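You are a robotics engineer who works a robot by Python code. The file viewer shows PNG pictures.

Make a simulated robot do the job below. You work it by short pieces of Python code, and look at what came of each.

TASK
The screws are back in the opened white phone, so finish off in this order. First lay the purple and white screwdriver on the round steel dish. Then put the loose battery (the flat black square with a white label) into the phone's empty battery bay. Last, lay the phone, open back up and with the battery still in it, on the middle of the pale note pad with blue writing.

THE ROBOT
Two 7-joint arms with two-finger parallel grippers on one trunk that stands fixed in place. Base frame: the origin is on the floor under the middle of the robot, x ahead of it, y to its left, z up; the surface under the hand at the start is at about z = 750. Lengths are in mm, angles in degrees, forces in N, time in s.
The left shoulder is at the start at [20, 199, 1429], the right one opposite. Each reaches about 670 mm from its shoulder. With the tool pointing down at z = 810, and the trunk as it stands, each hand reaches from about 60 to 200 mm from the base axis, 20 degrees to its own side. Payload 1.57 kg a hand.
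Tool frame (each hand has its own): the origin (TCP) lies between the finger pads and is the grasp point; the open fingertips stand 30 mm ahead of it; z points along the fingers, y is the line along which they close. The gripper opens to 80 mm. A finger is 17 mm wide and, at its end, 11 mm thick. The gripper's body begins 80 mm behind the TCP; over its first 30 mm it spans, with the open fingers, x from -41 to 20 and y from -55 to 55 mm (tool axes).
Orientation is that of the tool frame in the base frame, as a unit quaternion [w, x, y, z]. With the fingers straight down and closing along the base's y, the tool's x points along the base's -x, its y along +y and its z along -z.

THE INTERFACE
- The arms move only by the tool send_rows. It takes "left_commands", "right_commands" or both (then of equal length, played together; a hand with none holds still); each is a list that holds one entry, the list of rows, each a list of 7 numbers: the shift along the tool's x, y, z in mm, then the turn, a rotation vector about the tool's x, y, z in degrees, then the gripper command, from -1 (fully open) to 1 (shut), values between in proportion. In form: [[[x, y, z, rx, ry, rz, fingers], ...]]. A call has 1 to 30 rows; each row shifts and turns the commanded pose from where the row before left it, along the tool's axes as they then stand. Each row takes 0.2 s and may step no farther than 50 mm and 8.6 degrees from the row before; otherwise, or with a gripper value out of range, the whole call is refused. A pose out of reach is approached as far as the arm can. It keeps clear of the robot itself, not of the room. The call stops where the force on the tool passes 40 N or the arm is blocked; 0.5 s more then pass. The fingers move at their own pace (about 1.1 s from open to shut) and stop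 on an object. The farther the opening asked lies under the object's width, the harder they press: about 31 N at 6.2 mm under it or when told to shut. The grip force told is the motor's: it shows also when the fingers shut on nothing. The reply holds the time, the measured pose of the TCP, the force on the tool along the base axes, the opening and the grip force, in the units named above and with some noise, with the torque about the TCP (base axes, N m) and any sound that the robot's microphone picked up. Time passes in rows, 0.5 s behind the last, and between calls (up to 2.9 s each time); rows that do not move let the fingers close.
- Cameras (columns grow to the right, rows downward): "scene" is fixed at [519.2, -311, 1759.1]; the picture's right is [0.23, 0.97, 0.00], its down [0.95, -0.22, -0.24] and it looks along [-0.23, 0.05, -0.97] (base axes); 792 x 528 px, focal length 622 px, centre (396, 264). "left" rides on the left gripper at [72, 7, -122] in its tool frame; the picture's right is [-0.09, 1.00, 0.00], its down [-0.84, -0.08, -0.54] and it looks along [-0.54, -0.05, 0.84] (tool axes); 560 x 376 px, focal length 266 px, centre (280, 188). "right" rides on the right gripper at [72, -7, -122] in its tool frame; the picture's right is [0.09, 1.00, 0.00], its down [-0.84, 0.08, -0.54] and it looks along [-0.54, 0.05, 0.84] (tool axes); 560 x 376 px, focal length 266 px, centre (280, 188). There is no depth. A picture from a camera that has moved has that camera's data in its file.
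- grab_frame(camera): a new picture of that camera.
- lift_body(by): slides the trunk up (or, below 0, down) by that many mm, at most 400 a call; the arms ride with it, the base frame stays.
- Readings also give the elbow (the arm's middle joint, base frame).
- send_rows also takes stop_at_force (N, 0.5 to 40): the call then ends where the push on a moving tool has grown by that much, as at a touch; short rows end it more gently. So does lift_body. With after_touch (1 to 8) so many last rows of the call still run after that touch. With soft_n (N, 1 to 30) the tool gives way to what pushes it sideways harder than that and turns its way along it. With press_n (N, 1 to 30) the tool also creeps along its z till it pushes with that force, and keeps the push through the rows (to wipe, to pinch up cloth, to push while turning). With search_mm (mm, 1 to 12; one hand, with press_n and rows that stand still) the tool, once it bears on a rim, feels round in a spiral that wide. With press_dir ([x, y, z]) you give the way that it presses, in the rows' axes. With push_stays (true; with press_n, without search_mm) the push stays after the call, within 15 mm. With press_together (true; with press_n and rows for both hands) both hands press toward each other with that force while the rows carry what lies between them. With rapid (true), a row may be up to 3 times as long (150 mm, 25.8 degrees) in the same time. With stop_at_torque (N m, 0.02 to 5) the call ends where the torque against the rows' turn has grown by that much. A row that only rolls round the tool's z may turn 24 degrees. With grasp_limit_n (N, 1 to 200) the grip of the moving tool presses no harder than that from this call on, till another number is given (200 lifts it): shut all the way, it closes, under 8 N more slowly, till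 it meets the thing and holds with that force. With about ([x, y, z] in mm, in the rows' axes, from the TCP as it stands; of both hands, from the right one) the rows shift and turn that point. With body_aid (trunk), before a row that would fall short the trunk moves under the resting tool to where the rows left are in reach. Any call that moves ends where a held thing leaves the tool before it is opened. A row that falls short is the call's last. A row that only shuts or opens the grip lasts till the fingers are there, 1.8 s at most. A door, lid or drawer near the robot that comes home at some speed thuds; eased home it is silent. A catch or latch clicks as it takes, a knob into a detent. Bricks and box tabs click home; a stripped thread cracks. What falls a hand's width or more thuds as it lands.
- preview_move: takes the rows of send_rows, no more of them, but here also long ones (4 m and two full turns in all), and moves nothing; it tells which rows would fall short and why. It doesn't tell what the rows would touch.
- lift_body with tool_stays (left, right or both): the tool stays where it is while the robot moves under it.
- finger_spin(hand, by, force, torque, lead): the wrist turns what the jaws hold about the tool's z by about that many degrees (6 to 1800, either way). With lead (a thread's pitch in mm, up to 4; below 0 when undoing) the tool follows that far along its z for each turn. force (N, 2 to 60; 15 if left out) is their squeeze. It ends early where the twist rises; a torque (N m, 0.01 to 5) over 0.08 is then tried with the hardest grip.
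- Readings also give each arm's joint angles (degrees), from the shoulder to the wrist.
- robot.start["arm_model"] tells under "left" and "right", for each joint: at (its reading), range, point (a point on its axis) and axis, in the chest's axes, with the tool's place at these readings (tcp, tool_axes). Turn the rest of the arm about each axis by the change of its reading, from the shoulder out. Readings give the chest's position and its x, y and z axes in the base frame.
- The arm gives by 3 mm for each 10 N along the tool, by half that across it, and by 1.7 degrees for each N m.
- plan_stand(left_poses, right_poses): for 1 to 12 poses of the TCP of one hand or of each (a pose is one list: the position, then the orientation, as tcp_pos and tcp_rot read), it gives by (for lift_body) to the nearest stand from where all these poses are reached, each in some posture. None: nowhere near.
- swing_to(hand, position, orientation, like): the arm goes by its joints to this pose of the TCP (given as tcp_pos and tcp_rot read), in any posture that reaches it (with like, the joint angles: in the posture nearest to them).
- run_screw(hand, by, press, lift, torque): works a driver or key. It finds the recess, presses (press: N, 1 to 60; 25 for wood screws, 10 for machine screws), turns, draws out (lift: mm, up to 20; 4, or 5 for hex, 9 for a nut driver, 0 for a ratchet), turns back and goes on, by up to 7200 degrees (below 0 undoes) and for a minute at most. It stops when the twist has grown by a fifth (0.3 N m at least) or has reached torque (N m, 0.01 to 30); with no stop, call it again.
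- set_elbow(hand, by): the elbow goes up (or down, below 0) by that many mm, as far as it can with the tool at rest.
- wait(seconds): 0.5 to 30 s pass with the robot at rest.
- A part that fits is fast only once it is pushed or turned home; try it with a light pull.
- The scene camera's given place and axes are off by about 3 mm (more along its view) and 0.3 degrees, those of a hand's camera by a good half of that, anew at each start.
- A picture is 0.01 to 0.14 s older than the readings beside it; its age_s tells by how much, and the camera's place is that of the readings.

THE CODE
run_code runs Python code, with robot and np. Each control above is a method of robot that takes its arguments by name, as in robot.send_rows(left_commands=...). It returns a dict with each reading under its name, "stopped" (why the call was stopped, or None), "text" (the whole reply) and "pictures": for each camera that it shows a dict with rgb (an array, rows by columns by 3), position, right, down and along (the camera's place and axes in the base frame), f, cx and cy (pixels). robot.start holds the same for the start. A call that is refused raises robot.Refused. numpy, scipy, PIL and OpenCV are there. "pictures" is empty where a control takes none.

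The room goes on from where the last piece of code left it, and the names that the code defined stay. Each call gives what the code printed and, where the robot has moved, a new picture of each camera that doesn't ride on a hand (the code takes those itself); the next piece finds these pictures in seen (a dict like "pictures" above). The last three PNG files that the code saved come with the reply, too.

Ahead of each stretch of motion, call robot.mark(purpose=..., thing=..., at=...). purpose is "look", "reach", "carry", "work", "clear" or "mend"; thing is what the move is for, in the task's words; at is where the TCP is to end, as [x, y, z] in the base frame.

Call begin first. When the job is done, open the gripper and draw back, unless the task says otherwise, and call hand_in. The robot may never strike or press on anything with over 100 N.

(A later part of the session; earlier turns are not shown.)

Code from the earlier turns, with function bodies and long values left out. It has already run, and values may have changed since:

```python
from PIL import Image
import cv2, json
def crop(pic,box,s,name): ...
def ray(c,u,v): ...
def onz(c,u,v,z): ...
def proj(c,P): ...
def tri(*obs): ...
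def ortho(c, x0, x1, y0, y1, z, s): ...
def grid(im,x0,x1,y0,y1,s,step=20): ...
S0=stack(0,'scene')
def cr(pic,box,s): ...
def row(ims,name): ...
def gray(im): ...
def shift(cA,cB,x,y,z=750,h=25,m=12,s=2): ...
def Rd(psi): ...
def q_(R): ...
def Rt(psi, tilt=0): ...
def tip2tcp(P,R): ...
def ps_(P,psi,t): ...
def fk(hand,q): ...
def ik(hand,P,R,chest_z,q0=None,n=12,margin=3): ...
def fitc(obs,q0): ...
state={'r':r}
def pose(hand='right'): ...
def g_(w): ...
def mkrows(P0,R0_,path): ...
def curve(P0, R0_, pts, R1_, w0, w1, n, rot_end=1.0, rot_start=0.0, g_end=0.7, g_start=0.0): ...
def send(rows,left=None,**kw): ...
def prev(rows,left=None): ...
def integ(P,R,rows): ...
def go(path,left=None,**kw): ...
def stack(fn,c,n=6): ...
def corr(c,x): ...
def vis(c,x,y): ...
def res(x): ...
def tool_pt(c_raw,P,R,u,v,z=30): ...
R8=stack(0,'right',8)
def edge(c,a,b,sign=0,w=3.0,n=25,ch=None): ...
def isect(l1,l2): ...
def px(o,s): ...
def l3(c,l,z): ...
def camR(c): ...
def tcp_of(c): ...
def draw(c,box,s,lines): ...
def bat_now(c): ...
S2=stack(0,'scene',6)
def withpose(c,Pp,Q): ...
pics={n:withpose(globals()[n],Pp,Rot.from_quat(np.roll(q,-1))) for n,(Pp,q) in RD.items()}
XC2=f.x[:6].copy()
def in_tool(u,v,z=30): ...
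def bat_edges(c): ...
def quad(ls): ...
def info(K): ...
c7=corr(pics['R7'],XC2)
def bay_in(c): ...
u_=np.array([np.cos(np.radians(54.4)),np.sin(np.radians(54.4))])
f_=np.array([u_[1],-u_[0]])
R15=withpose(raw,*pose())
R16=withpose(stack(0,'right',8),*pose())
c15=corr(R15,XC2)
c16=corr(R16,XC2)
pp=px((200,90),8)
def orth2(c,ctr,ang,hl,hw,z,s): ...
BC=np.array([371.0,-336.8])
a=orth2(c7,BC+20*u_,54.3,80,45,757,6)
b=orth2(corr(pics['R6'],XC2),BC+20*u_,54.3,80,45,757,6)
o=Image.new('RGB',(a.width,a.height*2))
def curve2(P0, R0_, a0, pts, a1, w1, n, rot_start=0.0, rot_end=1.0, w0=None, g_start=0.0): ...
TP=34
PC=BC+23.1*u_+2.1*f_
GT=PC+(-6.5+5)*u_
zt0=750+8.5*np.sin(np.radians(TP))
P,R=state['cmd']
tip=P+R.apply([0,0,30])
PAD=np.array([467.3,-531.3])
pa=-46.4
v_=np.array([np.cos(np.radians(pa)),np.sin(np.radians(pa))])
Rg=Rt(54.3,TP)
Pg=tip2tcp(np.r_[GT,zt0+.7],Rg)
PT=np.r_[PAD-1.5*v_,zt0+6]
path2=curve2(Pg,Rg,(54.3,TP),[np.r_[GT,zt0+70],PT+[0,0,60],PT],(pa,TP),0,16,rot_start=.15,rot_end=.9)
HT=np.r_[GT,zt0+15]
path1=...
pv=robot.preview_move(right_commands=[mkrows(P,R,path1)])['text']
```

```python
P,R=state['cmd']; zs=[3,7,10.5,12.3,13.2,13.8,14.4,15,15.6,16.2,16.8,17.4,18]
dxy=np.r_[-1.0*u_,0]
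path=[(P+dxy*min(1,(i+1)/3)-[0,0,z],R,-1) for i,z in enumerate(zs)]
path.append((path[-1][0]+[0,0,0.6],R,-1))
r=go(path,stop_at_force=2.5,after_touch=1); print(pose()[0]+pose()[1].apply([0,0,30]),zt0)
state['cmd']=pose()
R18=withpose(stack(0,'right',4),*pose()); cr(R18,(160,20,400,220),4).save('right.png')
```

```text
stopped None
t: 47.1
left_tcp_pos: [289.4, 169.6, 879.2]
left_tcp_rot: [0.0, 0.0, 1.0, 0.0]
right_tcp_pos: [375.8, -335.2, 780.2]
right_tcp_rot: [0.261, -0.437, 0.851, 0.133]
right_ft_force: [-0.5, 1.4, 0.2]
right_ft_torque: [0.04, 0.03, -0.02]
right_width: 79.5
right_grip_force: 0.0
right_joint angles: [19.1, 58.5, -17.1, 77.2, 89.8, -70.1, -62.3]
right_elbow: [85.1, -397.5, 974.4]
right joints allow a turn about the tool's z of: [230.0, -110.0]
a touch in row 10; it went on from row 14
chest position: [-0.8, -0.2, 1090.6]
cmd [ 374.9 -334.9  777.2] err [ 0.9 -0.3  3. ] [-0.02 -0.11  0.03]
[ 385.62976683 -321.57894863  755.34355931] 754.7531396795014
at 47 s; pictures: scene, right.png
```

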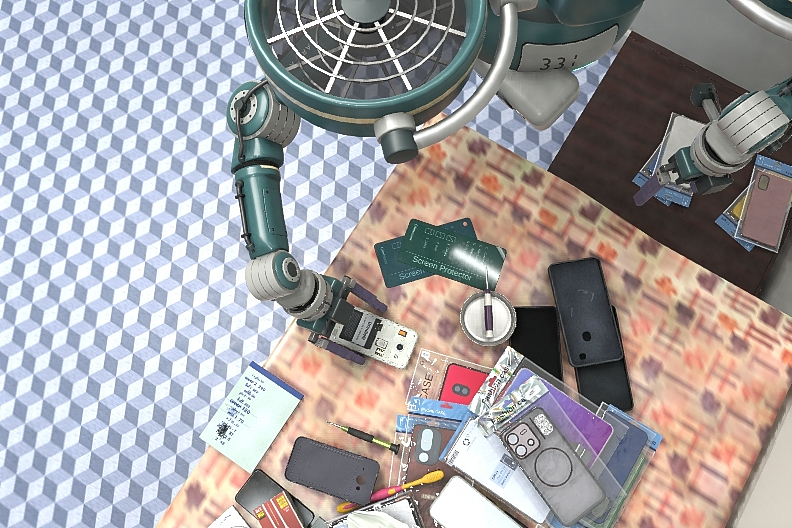

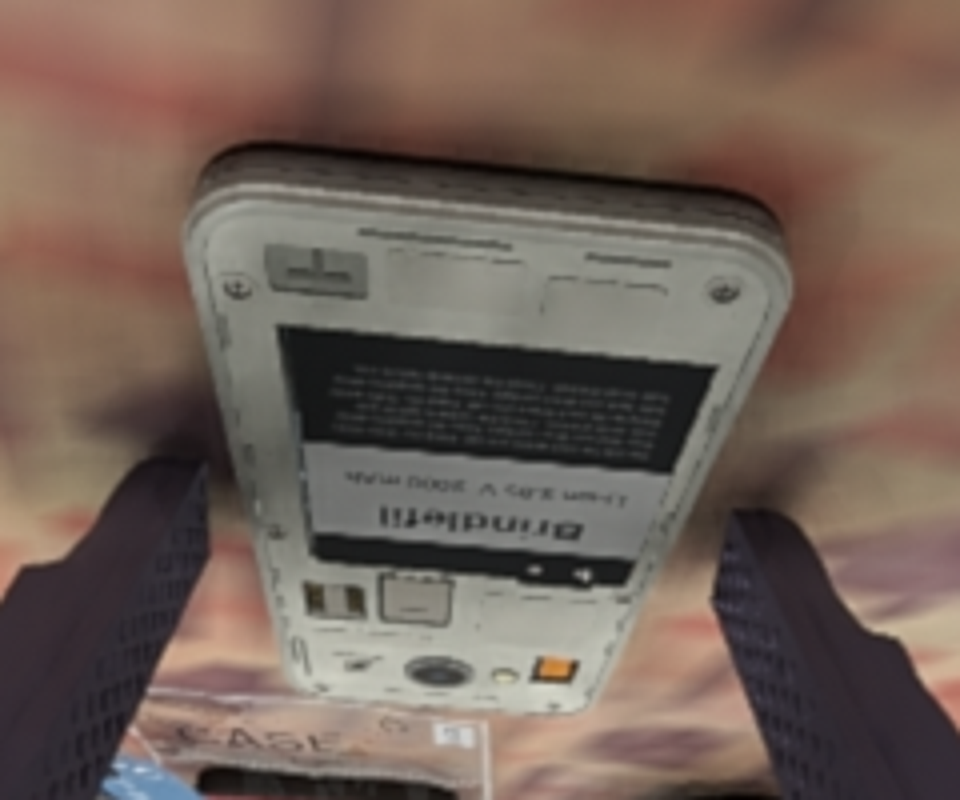

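```python
r=send([[0,0,0,0,0,0,1]],grasp_limit_n=30)
R19=withpose(stack(0,'right',4),*pose()); P19,Q19=pose()
if 61<r['right_width']<68:
    P,R=state['cmd']
    robot.mark(purpose='carry',thing='phone to the middle of the note pad',at=[float(a) for a in tip2tcp(PT,Rt(pa,TP)).round()])
    r=go([(P+[0,0,z],R,1) for z in (2,6,10)])
    R20=withpose(stack(0,'right',4),*pose()); row([cr(R19,(180,30,380,220),4),cr(R20,(180,30,380,220),4)],'a.png')
```

```text
stopped None
t: 48.4
left_tcp_pos: [289.5, 169.6, 879.2]
left_tcp_rot: [0.0, 0.0, 1.0, 0.0]
left_mean force: [-0.2, -0.01, 0.07]
right_tcp_pos: [376.3, -335.4, 780.7]
right_tcp_rot: [0.261, -0.437, 0.851, 0.133]
right_ft_force: [0.6, -0.3, 0.2]
right_mean force: [0.16, 0.03, 0.29]
right_ft_torque: [0.01, 0.01, 0.02]
right_width: 65.5
right_grip_force: 30.8
right_joint angles: [19.3, 58.4, -17.2, 77.1, 89.8, -70.2, -62.3]
right_elbow: [87.5, -397.2, 972.9]
right joints allow a turn about the tool's z of: [230.0, -110.0]
chest position: [-0.7, -0.2, 1090.6]
stopped None
t: 49.3
left_tcp_pos: [289.3, 169.6, 879.2]
left_tcp_rot: [0.0, 0.0, 1.0, 0.0]
right_tcp_pos: [374.2, -335.5, 789.6]
right_tcp_rot: [0.26, -0.437, 0.851, 0.134]
right_ft_force: [0.0, -0.3, -0.9]
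right_ft_torque: [-0.01, 0.01, -0.02]
right_width: 65.5
right_grip_force: 31.1
right_joint angles: [19.5, 59.6, -16.7, 78.8, 90.1, -71.1, -60.7]
right_elbow: [87.3, -399.6, 977.4]
right joints allow a turn about the tool's z of: [230.0, -110.0]
chest position: [-0.9, -0.2, 1090.6]
cmd [ 375.8 -335.2  790.2] err [-1.6 -0.3 -0.6] [0.05 0.15 0.05]
at 49 s; pictures: scene, a.png
```

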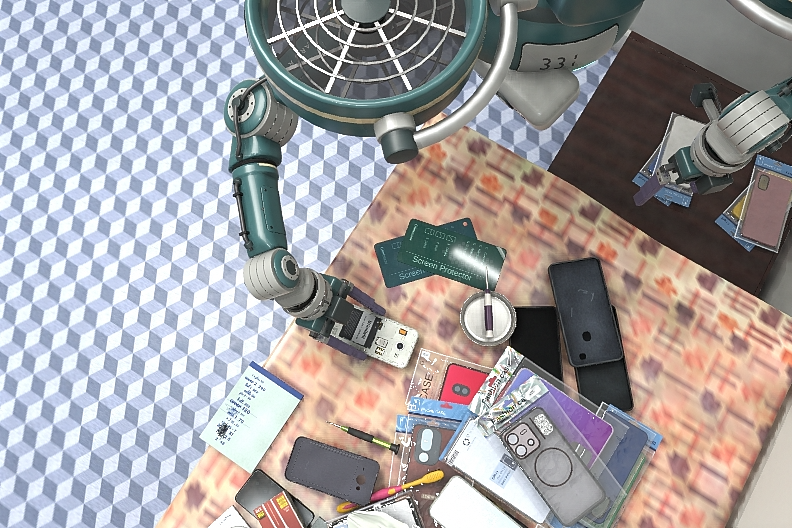

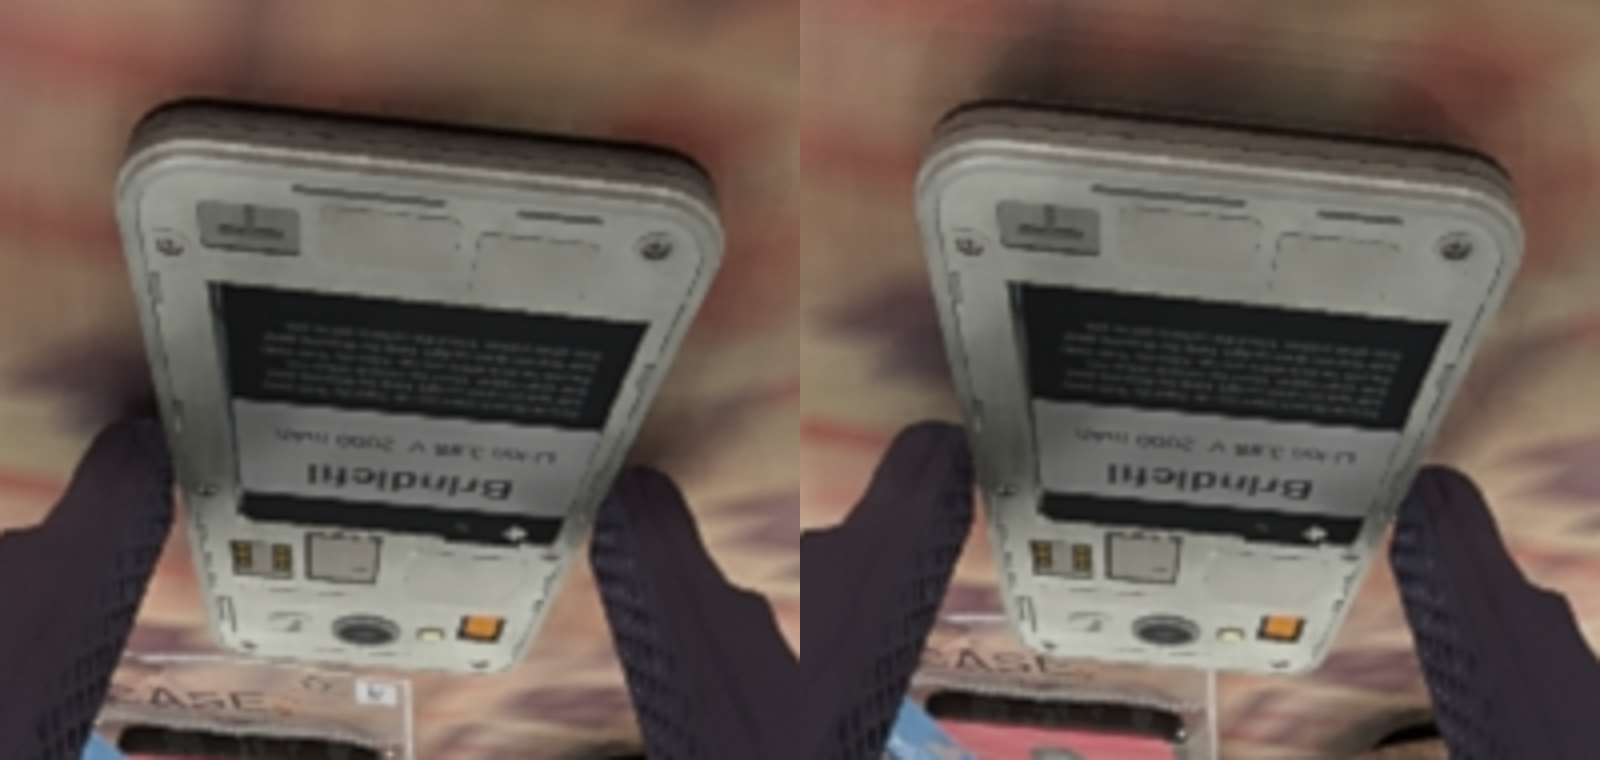

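```python
P,R=state['cmd']; tip=P+R.apply([0,0,30]); PT=np.r_[PAD-2.3*v_,755.5+6+11]
path2=curve2(P,R,(54.3,TP),[tip+[0,0,42],PT+[-8,20,34],PT],(pa,TP),0,20,rot_start=.08,rot_end=.93)
print(np.round([a[0]+a[1].apply([0,0,30]) for a in path2])); prev(mkrows(P,R,path2))
pv=robot.preview_move(right_commands=[mkrows(P,R,path2+[(path2[-1][0]-[0,0,14],path2[-1][1],1)])])['text']; print(pv)
if 'every row' in pv:
    r=go(path2)
    raw=stack(0,'right',6); print(tcp_of(raw)[0]); R21=withpose(raw,*pose()); cr(R21,(0,0,560,376),2).save('right.png')
```

```text
[[ 386. -323.  771.]
 [ 388. -327.  776.]
 [ 390. -334.  782.]
 [ 394. -343.  786.]
 [ 398. -354.  790.]
 [ 403. -366.  793.]
 [ 408. -380.  795.]
 [ 413. -394.  796.]
 [ 419. -408.  797.]
 [ 425. -423.  797.]
 [ 430. -438.  797.]
 [ 436. -452.  796.]
 [ 441. -466.  795.]
 [ 446. -480.  793.]
 [ 451. -492.  791.]
 [ 455. -503.  788.]
 [ 459. -513.  785.]
 [ 462. -521.  781.]
 [ 464. -526.  776.]
 [ 466. -530.  772.]]
13.9 6.9 every row is in reach
every row is in reach
stopped None
t: 53.7
left_tcp_pos: [289.2, 169.7, 879.1]
left_tcp_rot: [0.0, 0.0, 1.0, 0.0]
right_tcp_pos: [452.9, -516.2, 798.0]
right_tcp_rot: [0.269, 0.377, 0.879, -0.115]
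right_ft_force: [-0.3, 0.3, -1.3]
right_ft_torque: [-0.01, -0.02, 0.02]
right_width: 65.5
right_grip_force: 30.8
right_joint angles: [44.6, 44.9, -22.7, 50.9, 27.6, -63.7, 37.3]
right_elbow: [161.5, -359.6, 982.3]
right joints allow a turn about the tool's z of: [180.0, -220.0]
chest position: [-1.0, -0.1, 1090.6]
cmd [ 454.1 -517.5  797.4] err [-1.2  1.3  0.6] [ 0.01 -0.04 -0.02]
[ 452.8341463  -517.21662773  797.16199851]
at 54 s; pictures: scene, right.png
```

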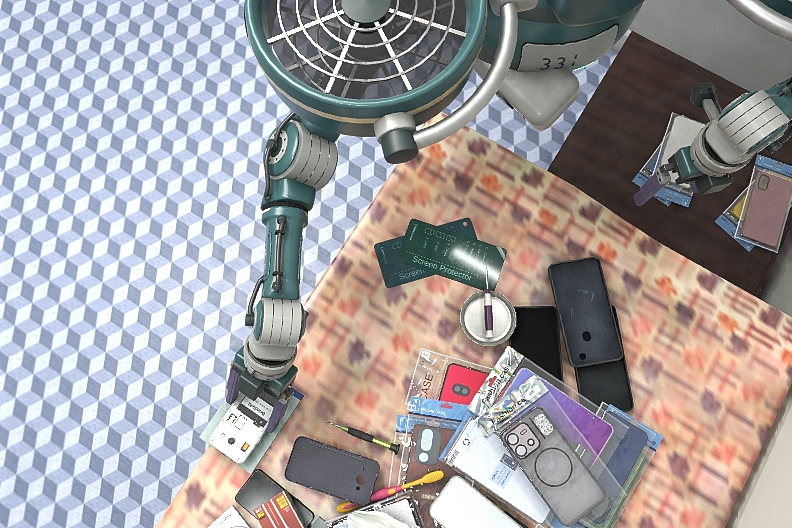

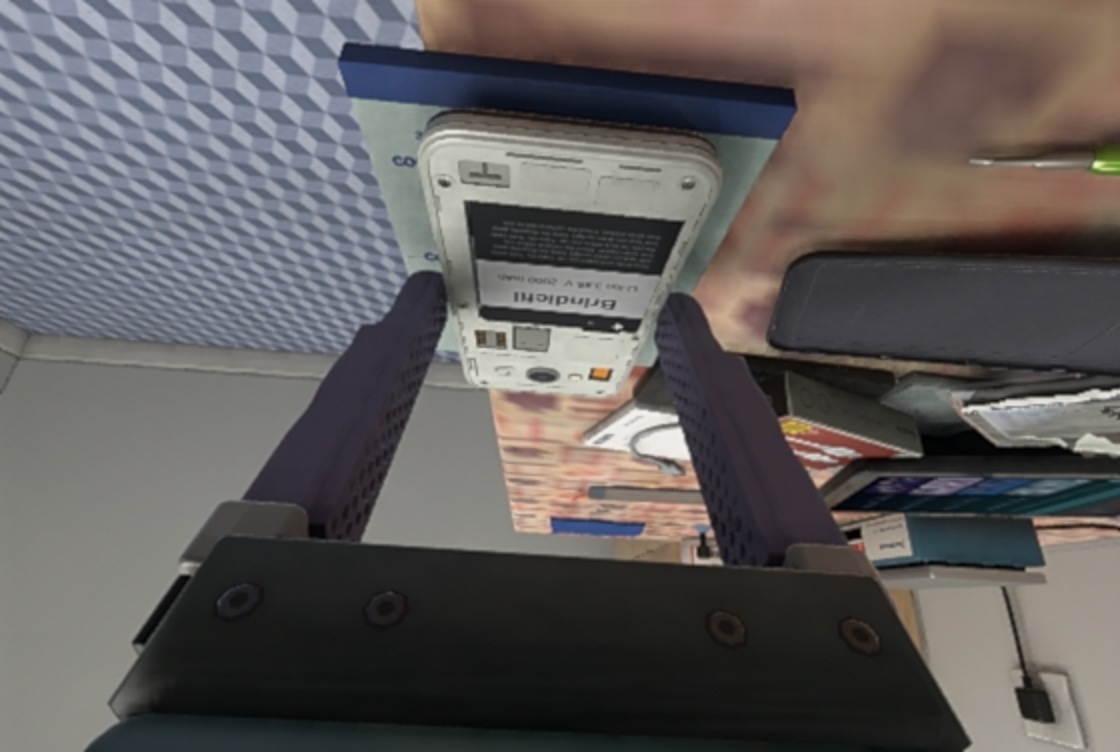

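```python
c21=corr(R21,XC2); a=onz(c21,344/2,42/2,750); b=onz(c21,795/2,89/2,750); ang=np.degrees(np.arctan2(*(b-a)[1::-1]))-90
for z in (755,756,757): print(z,onz(c21,338/2,62/2,z).round(1),onz(c21,797/2,108/2,z).round(1))
print(a.round(1),b.round(1),np.linalg.norm(b-a),ang)
pc=(a+b)[:2]/2+70*v_; P,R=pose(); ph=(P+R.apply([0,0,30]))[:2]+2.3*v_; print(pc,ph,PAD)
d=pc-ph; print(d)
assert np.linalg.norm(d)<6
P,R=state['cmd']; zs=[2.5,5.5,8,9.3,10.1,10.8,11.5,12.2,12.9,13.6,14.3,15,15.7]
path=[(P+np.r_[d*.6,0]*min(1,(i+1)/3)-[0,0,z],R,1) for i,z in enumerate(zs)]
r=go(path,stop_at_force=2.5); print(pose()[0]+pose()[1].apply([0,0,30]))
R22=withpose(stack(0,'right',4),*pose()); cr(R22,(130,0,430,220),4).save('right.png')
```

```text
755 [ 382.7 -518.2  755. ] [ 455.5 -447.5  755. ]
756 [ 382.5 -517.4  756. ] [ 454.6 -447.3  756. ]
757 [ 382.2 -516.5  757. ] [ 453.7 -447.1  757. ]
[ 382.3 -517.1  750. ] [ 454.8 -447.1  750. ] 100.77798239218029 -46.00665166096853
[ 466.83386767 -532.77519005] [ 466.06776189 -530.01115146] [ 467.3 -531.3]
[ 0.76610578 -2.76403858]
stopped stopped in row 10 (right hand): the force on the tool changed by as much as was asked; the commanded pose now lies on the row's line, as far along as the tool got
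t: 56.3
left_tcp_pos: [289.4, 169.6, 879.1]
left_tcp_rot: [0.0, 0.0, 1.0, 0.0]
right_tcp_pos: [453.8, -518.0, 786.5]
right_tcp_rot: [0.269, 0.378, 0.878, -0.116]
right_ft_force: [-0.8, -0.1, -0.1]
right_ft_torque: [-0.01, 0.03, 0.0]
right_width: 65.5
right_grip_force: 30.6
right_joint angles: [45.2, 43.6, -23.0, 46.9, 27.1, -60.7, 36.3]
right_elbow: [165.9, -354.2, 977.6]
right joints allow a turn about the tool's z of: [180.0, -220.0]
chest position: [-0.8, -0.2, 1090.6]
stopped in row 10 (right hand): the force on the tool changed by as much as was asked; the commanded pose now lies on the row's line, as far along as the tool got
cmd [ 453.8 -518.   786.5] err [0. 0. 0.] [0. 0. 0.]
[ 465.3448311  -530.21687     761.65115773]
at 56 s; pictures: scene, right.png
```

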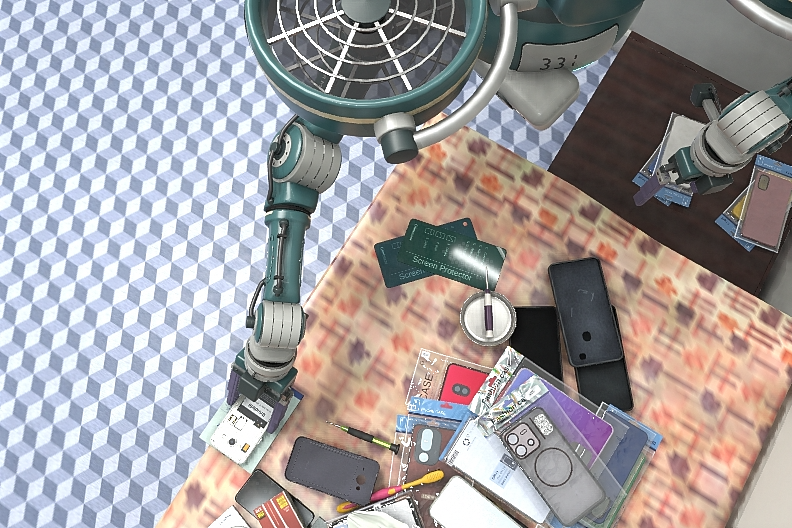

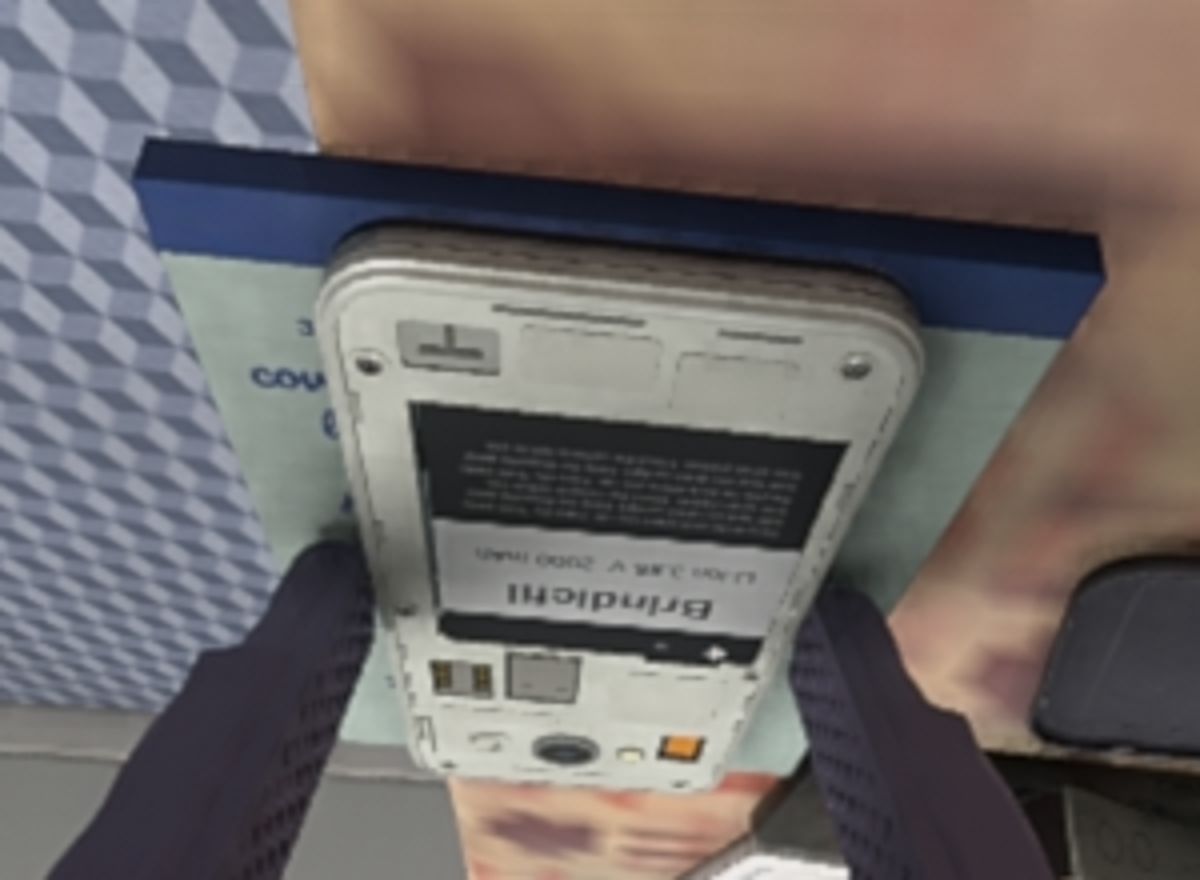

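```python
P,R=state['cmd']; E_=P+np.r_[-95*v_,95]
path=[(P,R,-1)]+curve(P,R,[P+np.r_[-12*v_,50],E_],R,80,80,7)
pv=robot.preview_move(right_commands=[mkrows(P,R,path)])['text']; print(pv)
if 'every row' in pv:
    robot.mark(purpose='clear',thing='phone on the note pad',at=[float(a) for a in E_.round()])
    r=go(path)
    S3=stack(0,'scene',6); R23=withpose(stack(0,'right',6),*pose()); cr(R23,(0,0,560,376),2).save('right.png')
    row([Image.fromarray(grid(ortho(S3,370,570,-630,-430,760,4),370,570,-630,-430,4,20)),cr(S3,(445,255,535,360),7)],'a.png')
    d=np.abs(S3['rgb'].astype(int)-S0['rgb']).sum(2); Image.fromarray(np.clip(d*2,0,255).astype('uint8')).save('b.png')
```

```text
every row is in reach
stopped None
t: 58.7
left_tcp_pos: [289.3, 169.6, 879.1]
left_tcp_rot: [0.0, 0.0, 1.0, 0.0]
right_tcp_pos: [389.0, -449.9, 881.6]
right_tcp_rot: [0.27, 0.376, 0.879, -0.116]
right_ft_force: [0.4, 0.1, 0.2]
right_ft_torque: [0.03, 0.04, 0.01]
right_width: 79.8
right_grip_force: 0.0
right_joint angles: [26.4, 59.3, -12.5, 100.9, 34.7, -92.9, 56.9]
right_elbow: [97.6, -402.4, 989.5]
right joints allow a turn about the tool's z of: [220.0, -240.0]
chest position: [-0.9, -0.2, 1090.6]
cmd [ 388.3 -449.2  881.5] err [ 0.7 -0.7  0.1] [-0.09 -0.04  0.26]
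at 59 s; pictures: scene, right.png, a.png, b.png
```

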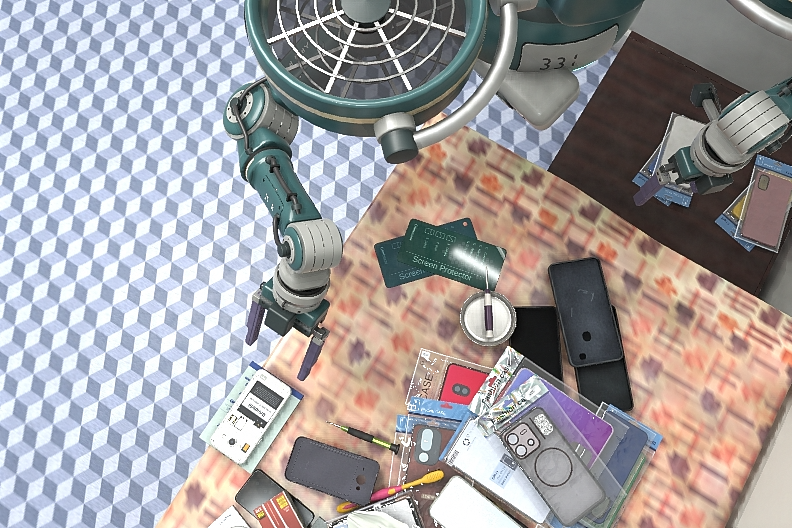

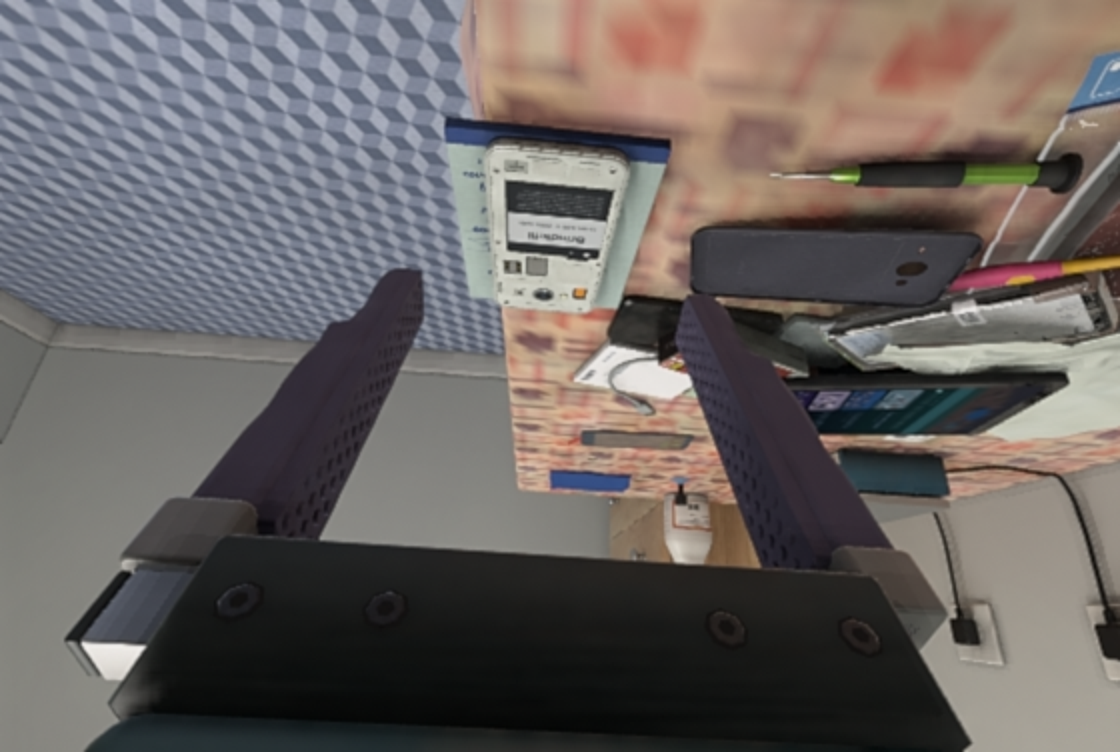

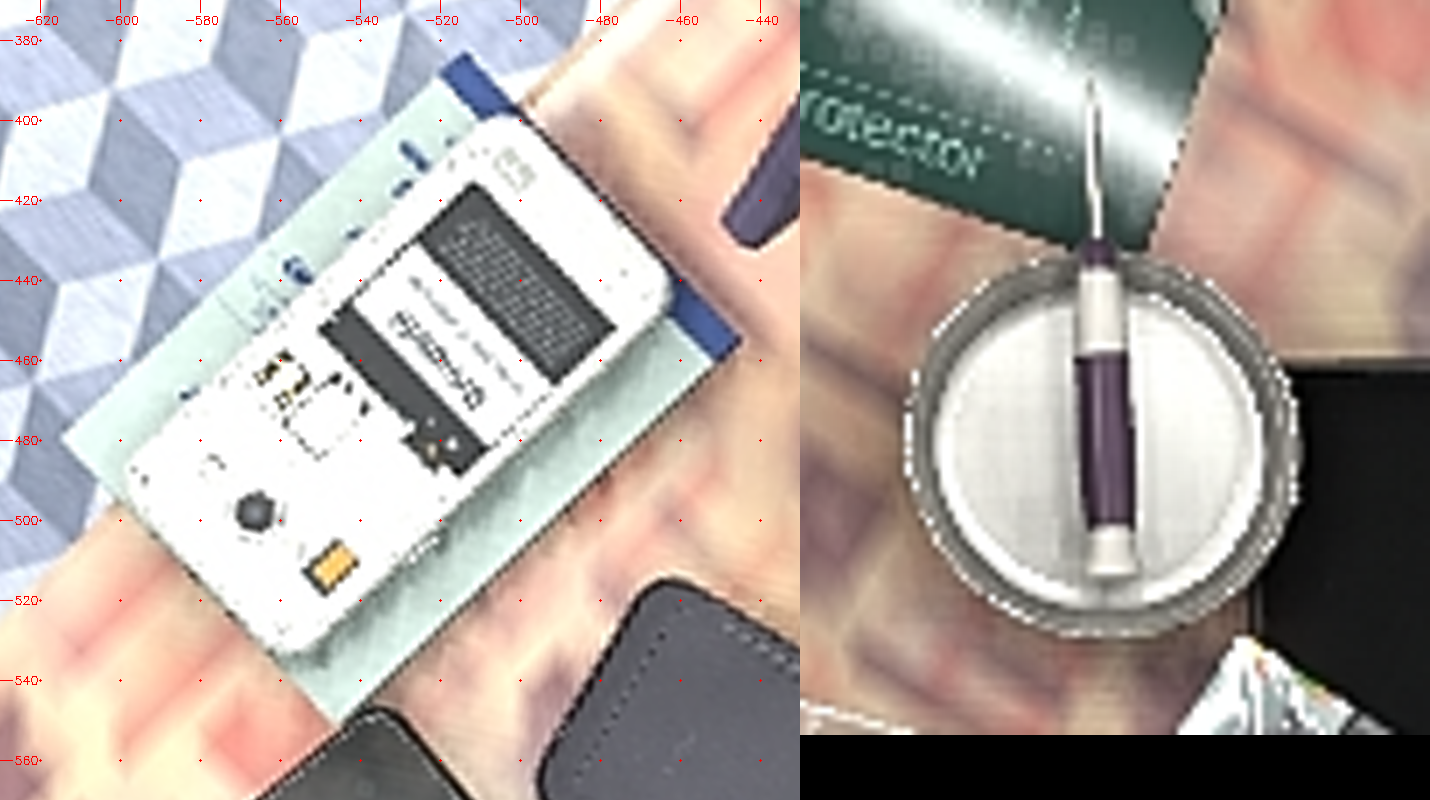

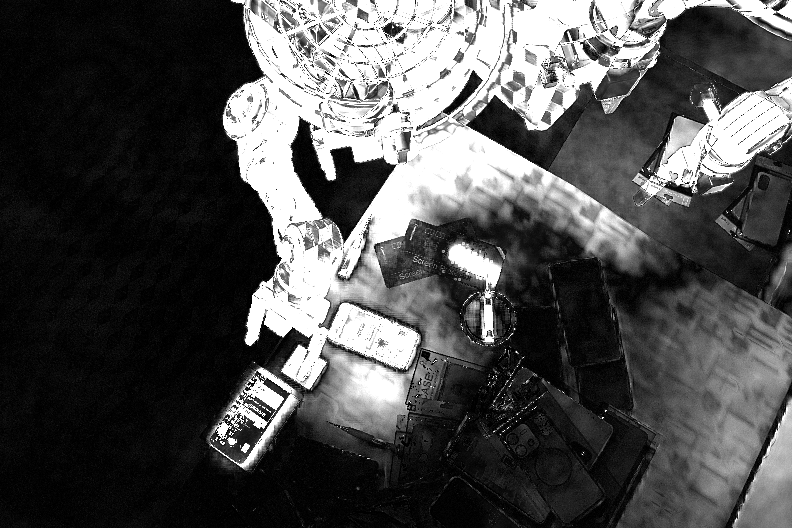

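Request:
hand_in()

```text
Handed in.
```

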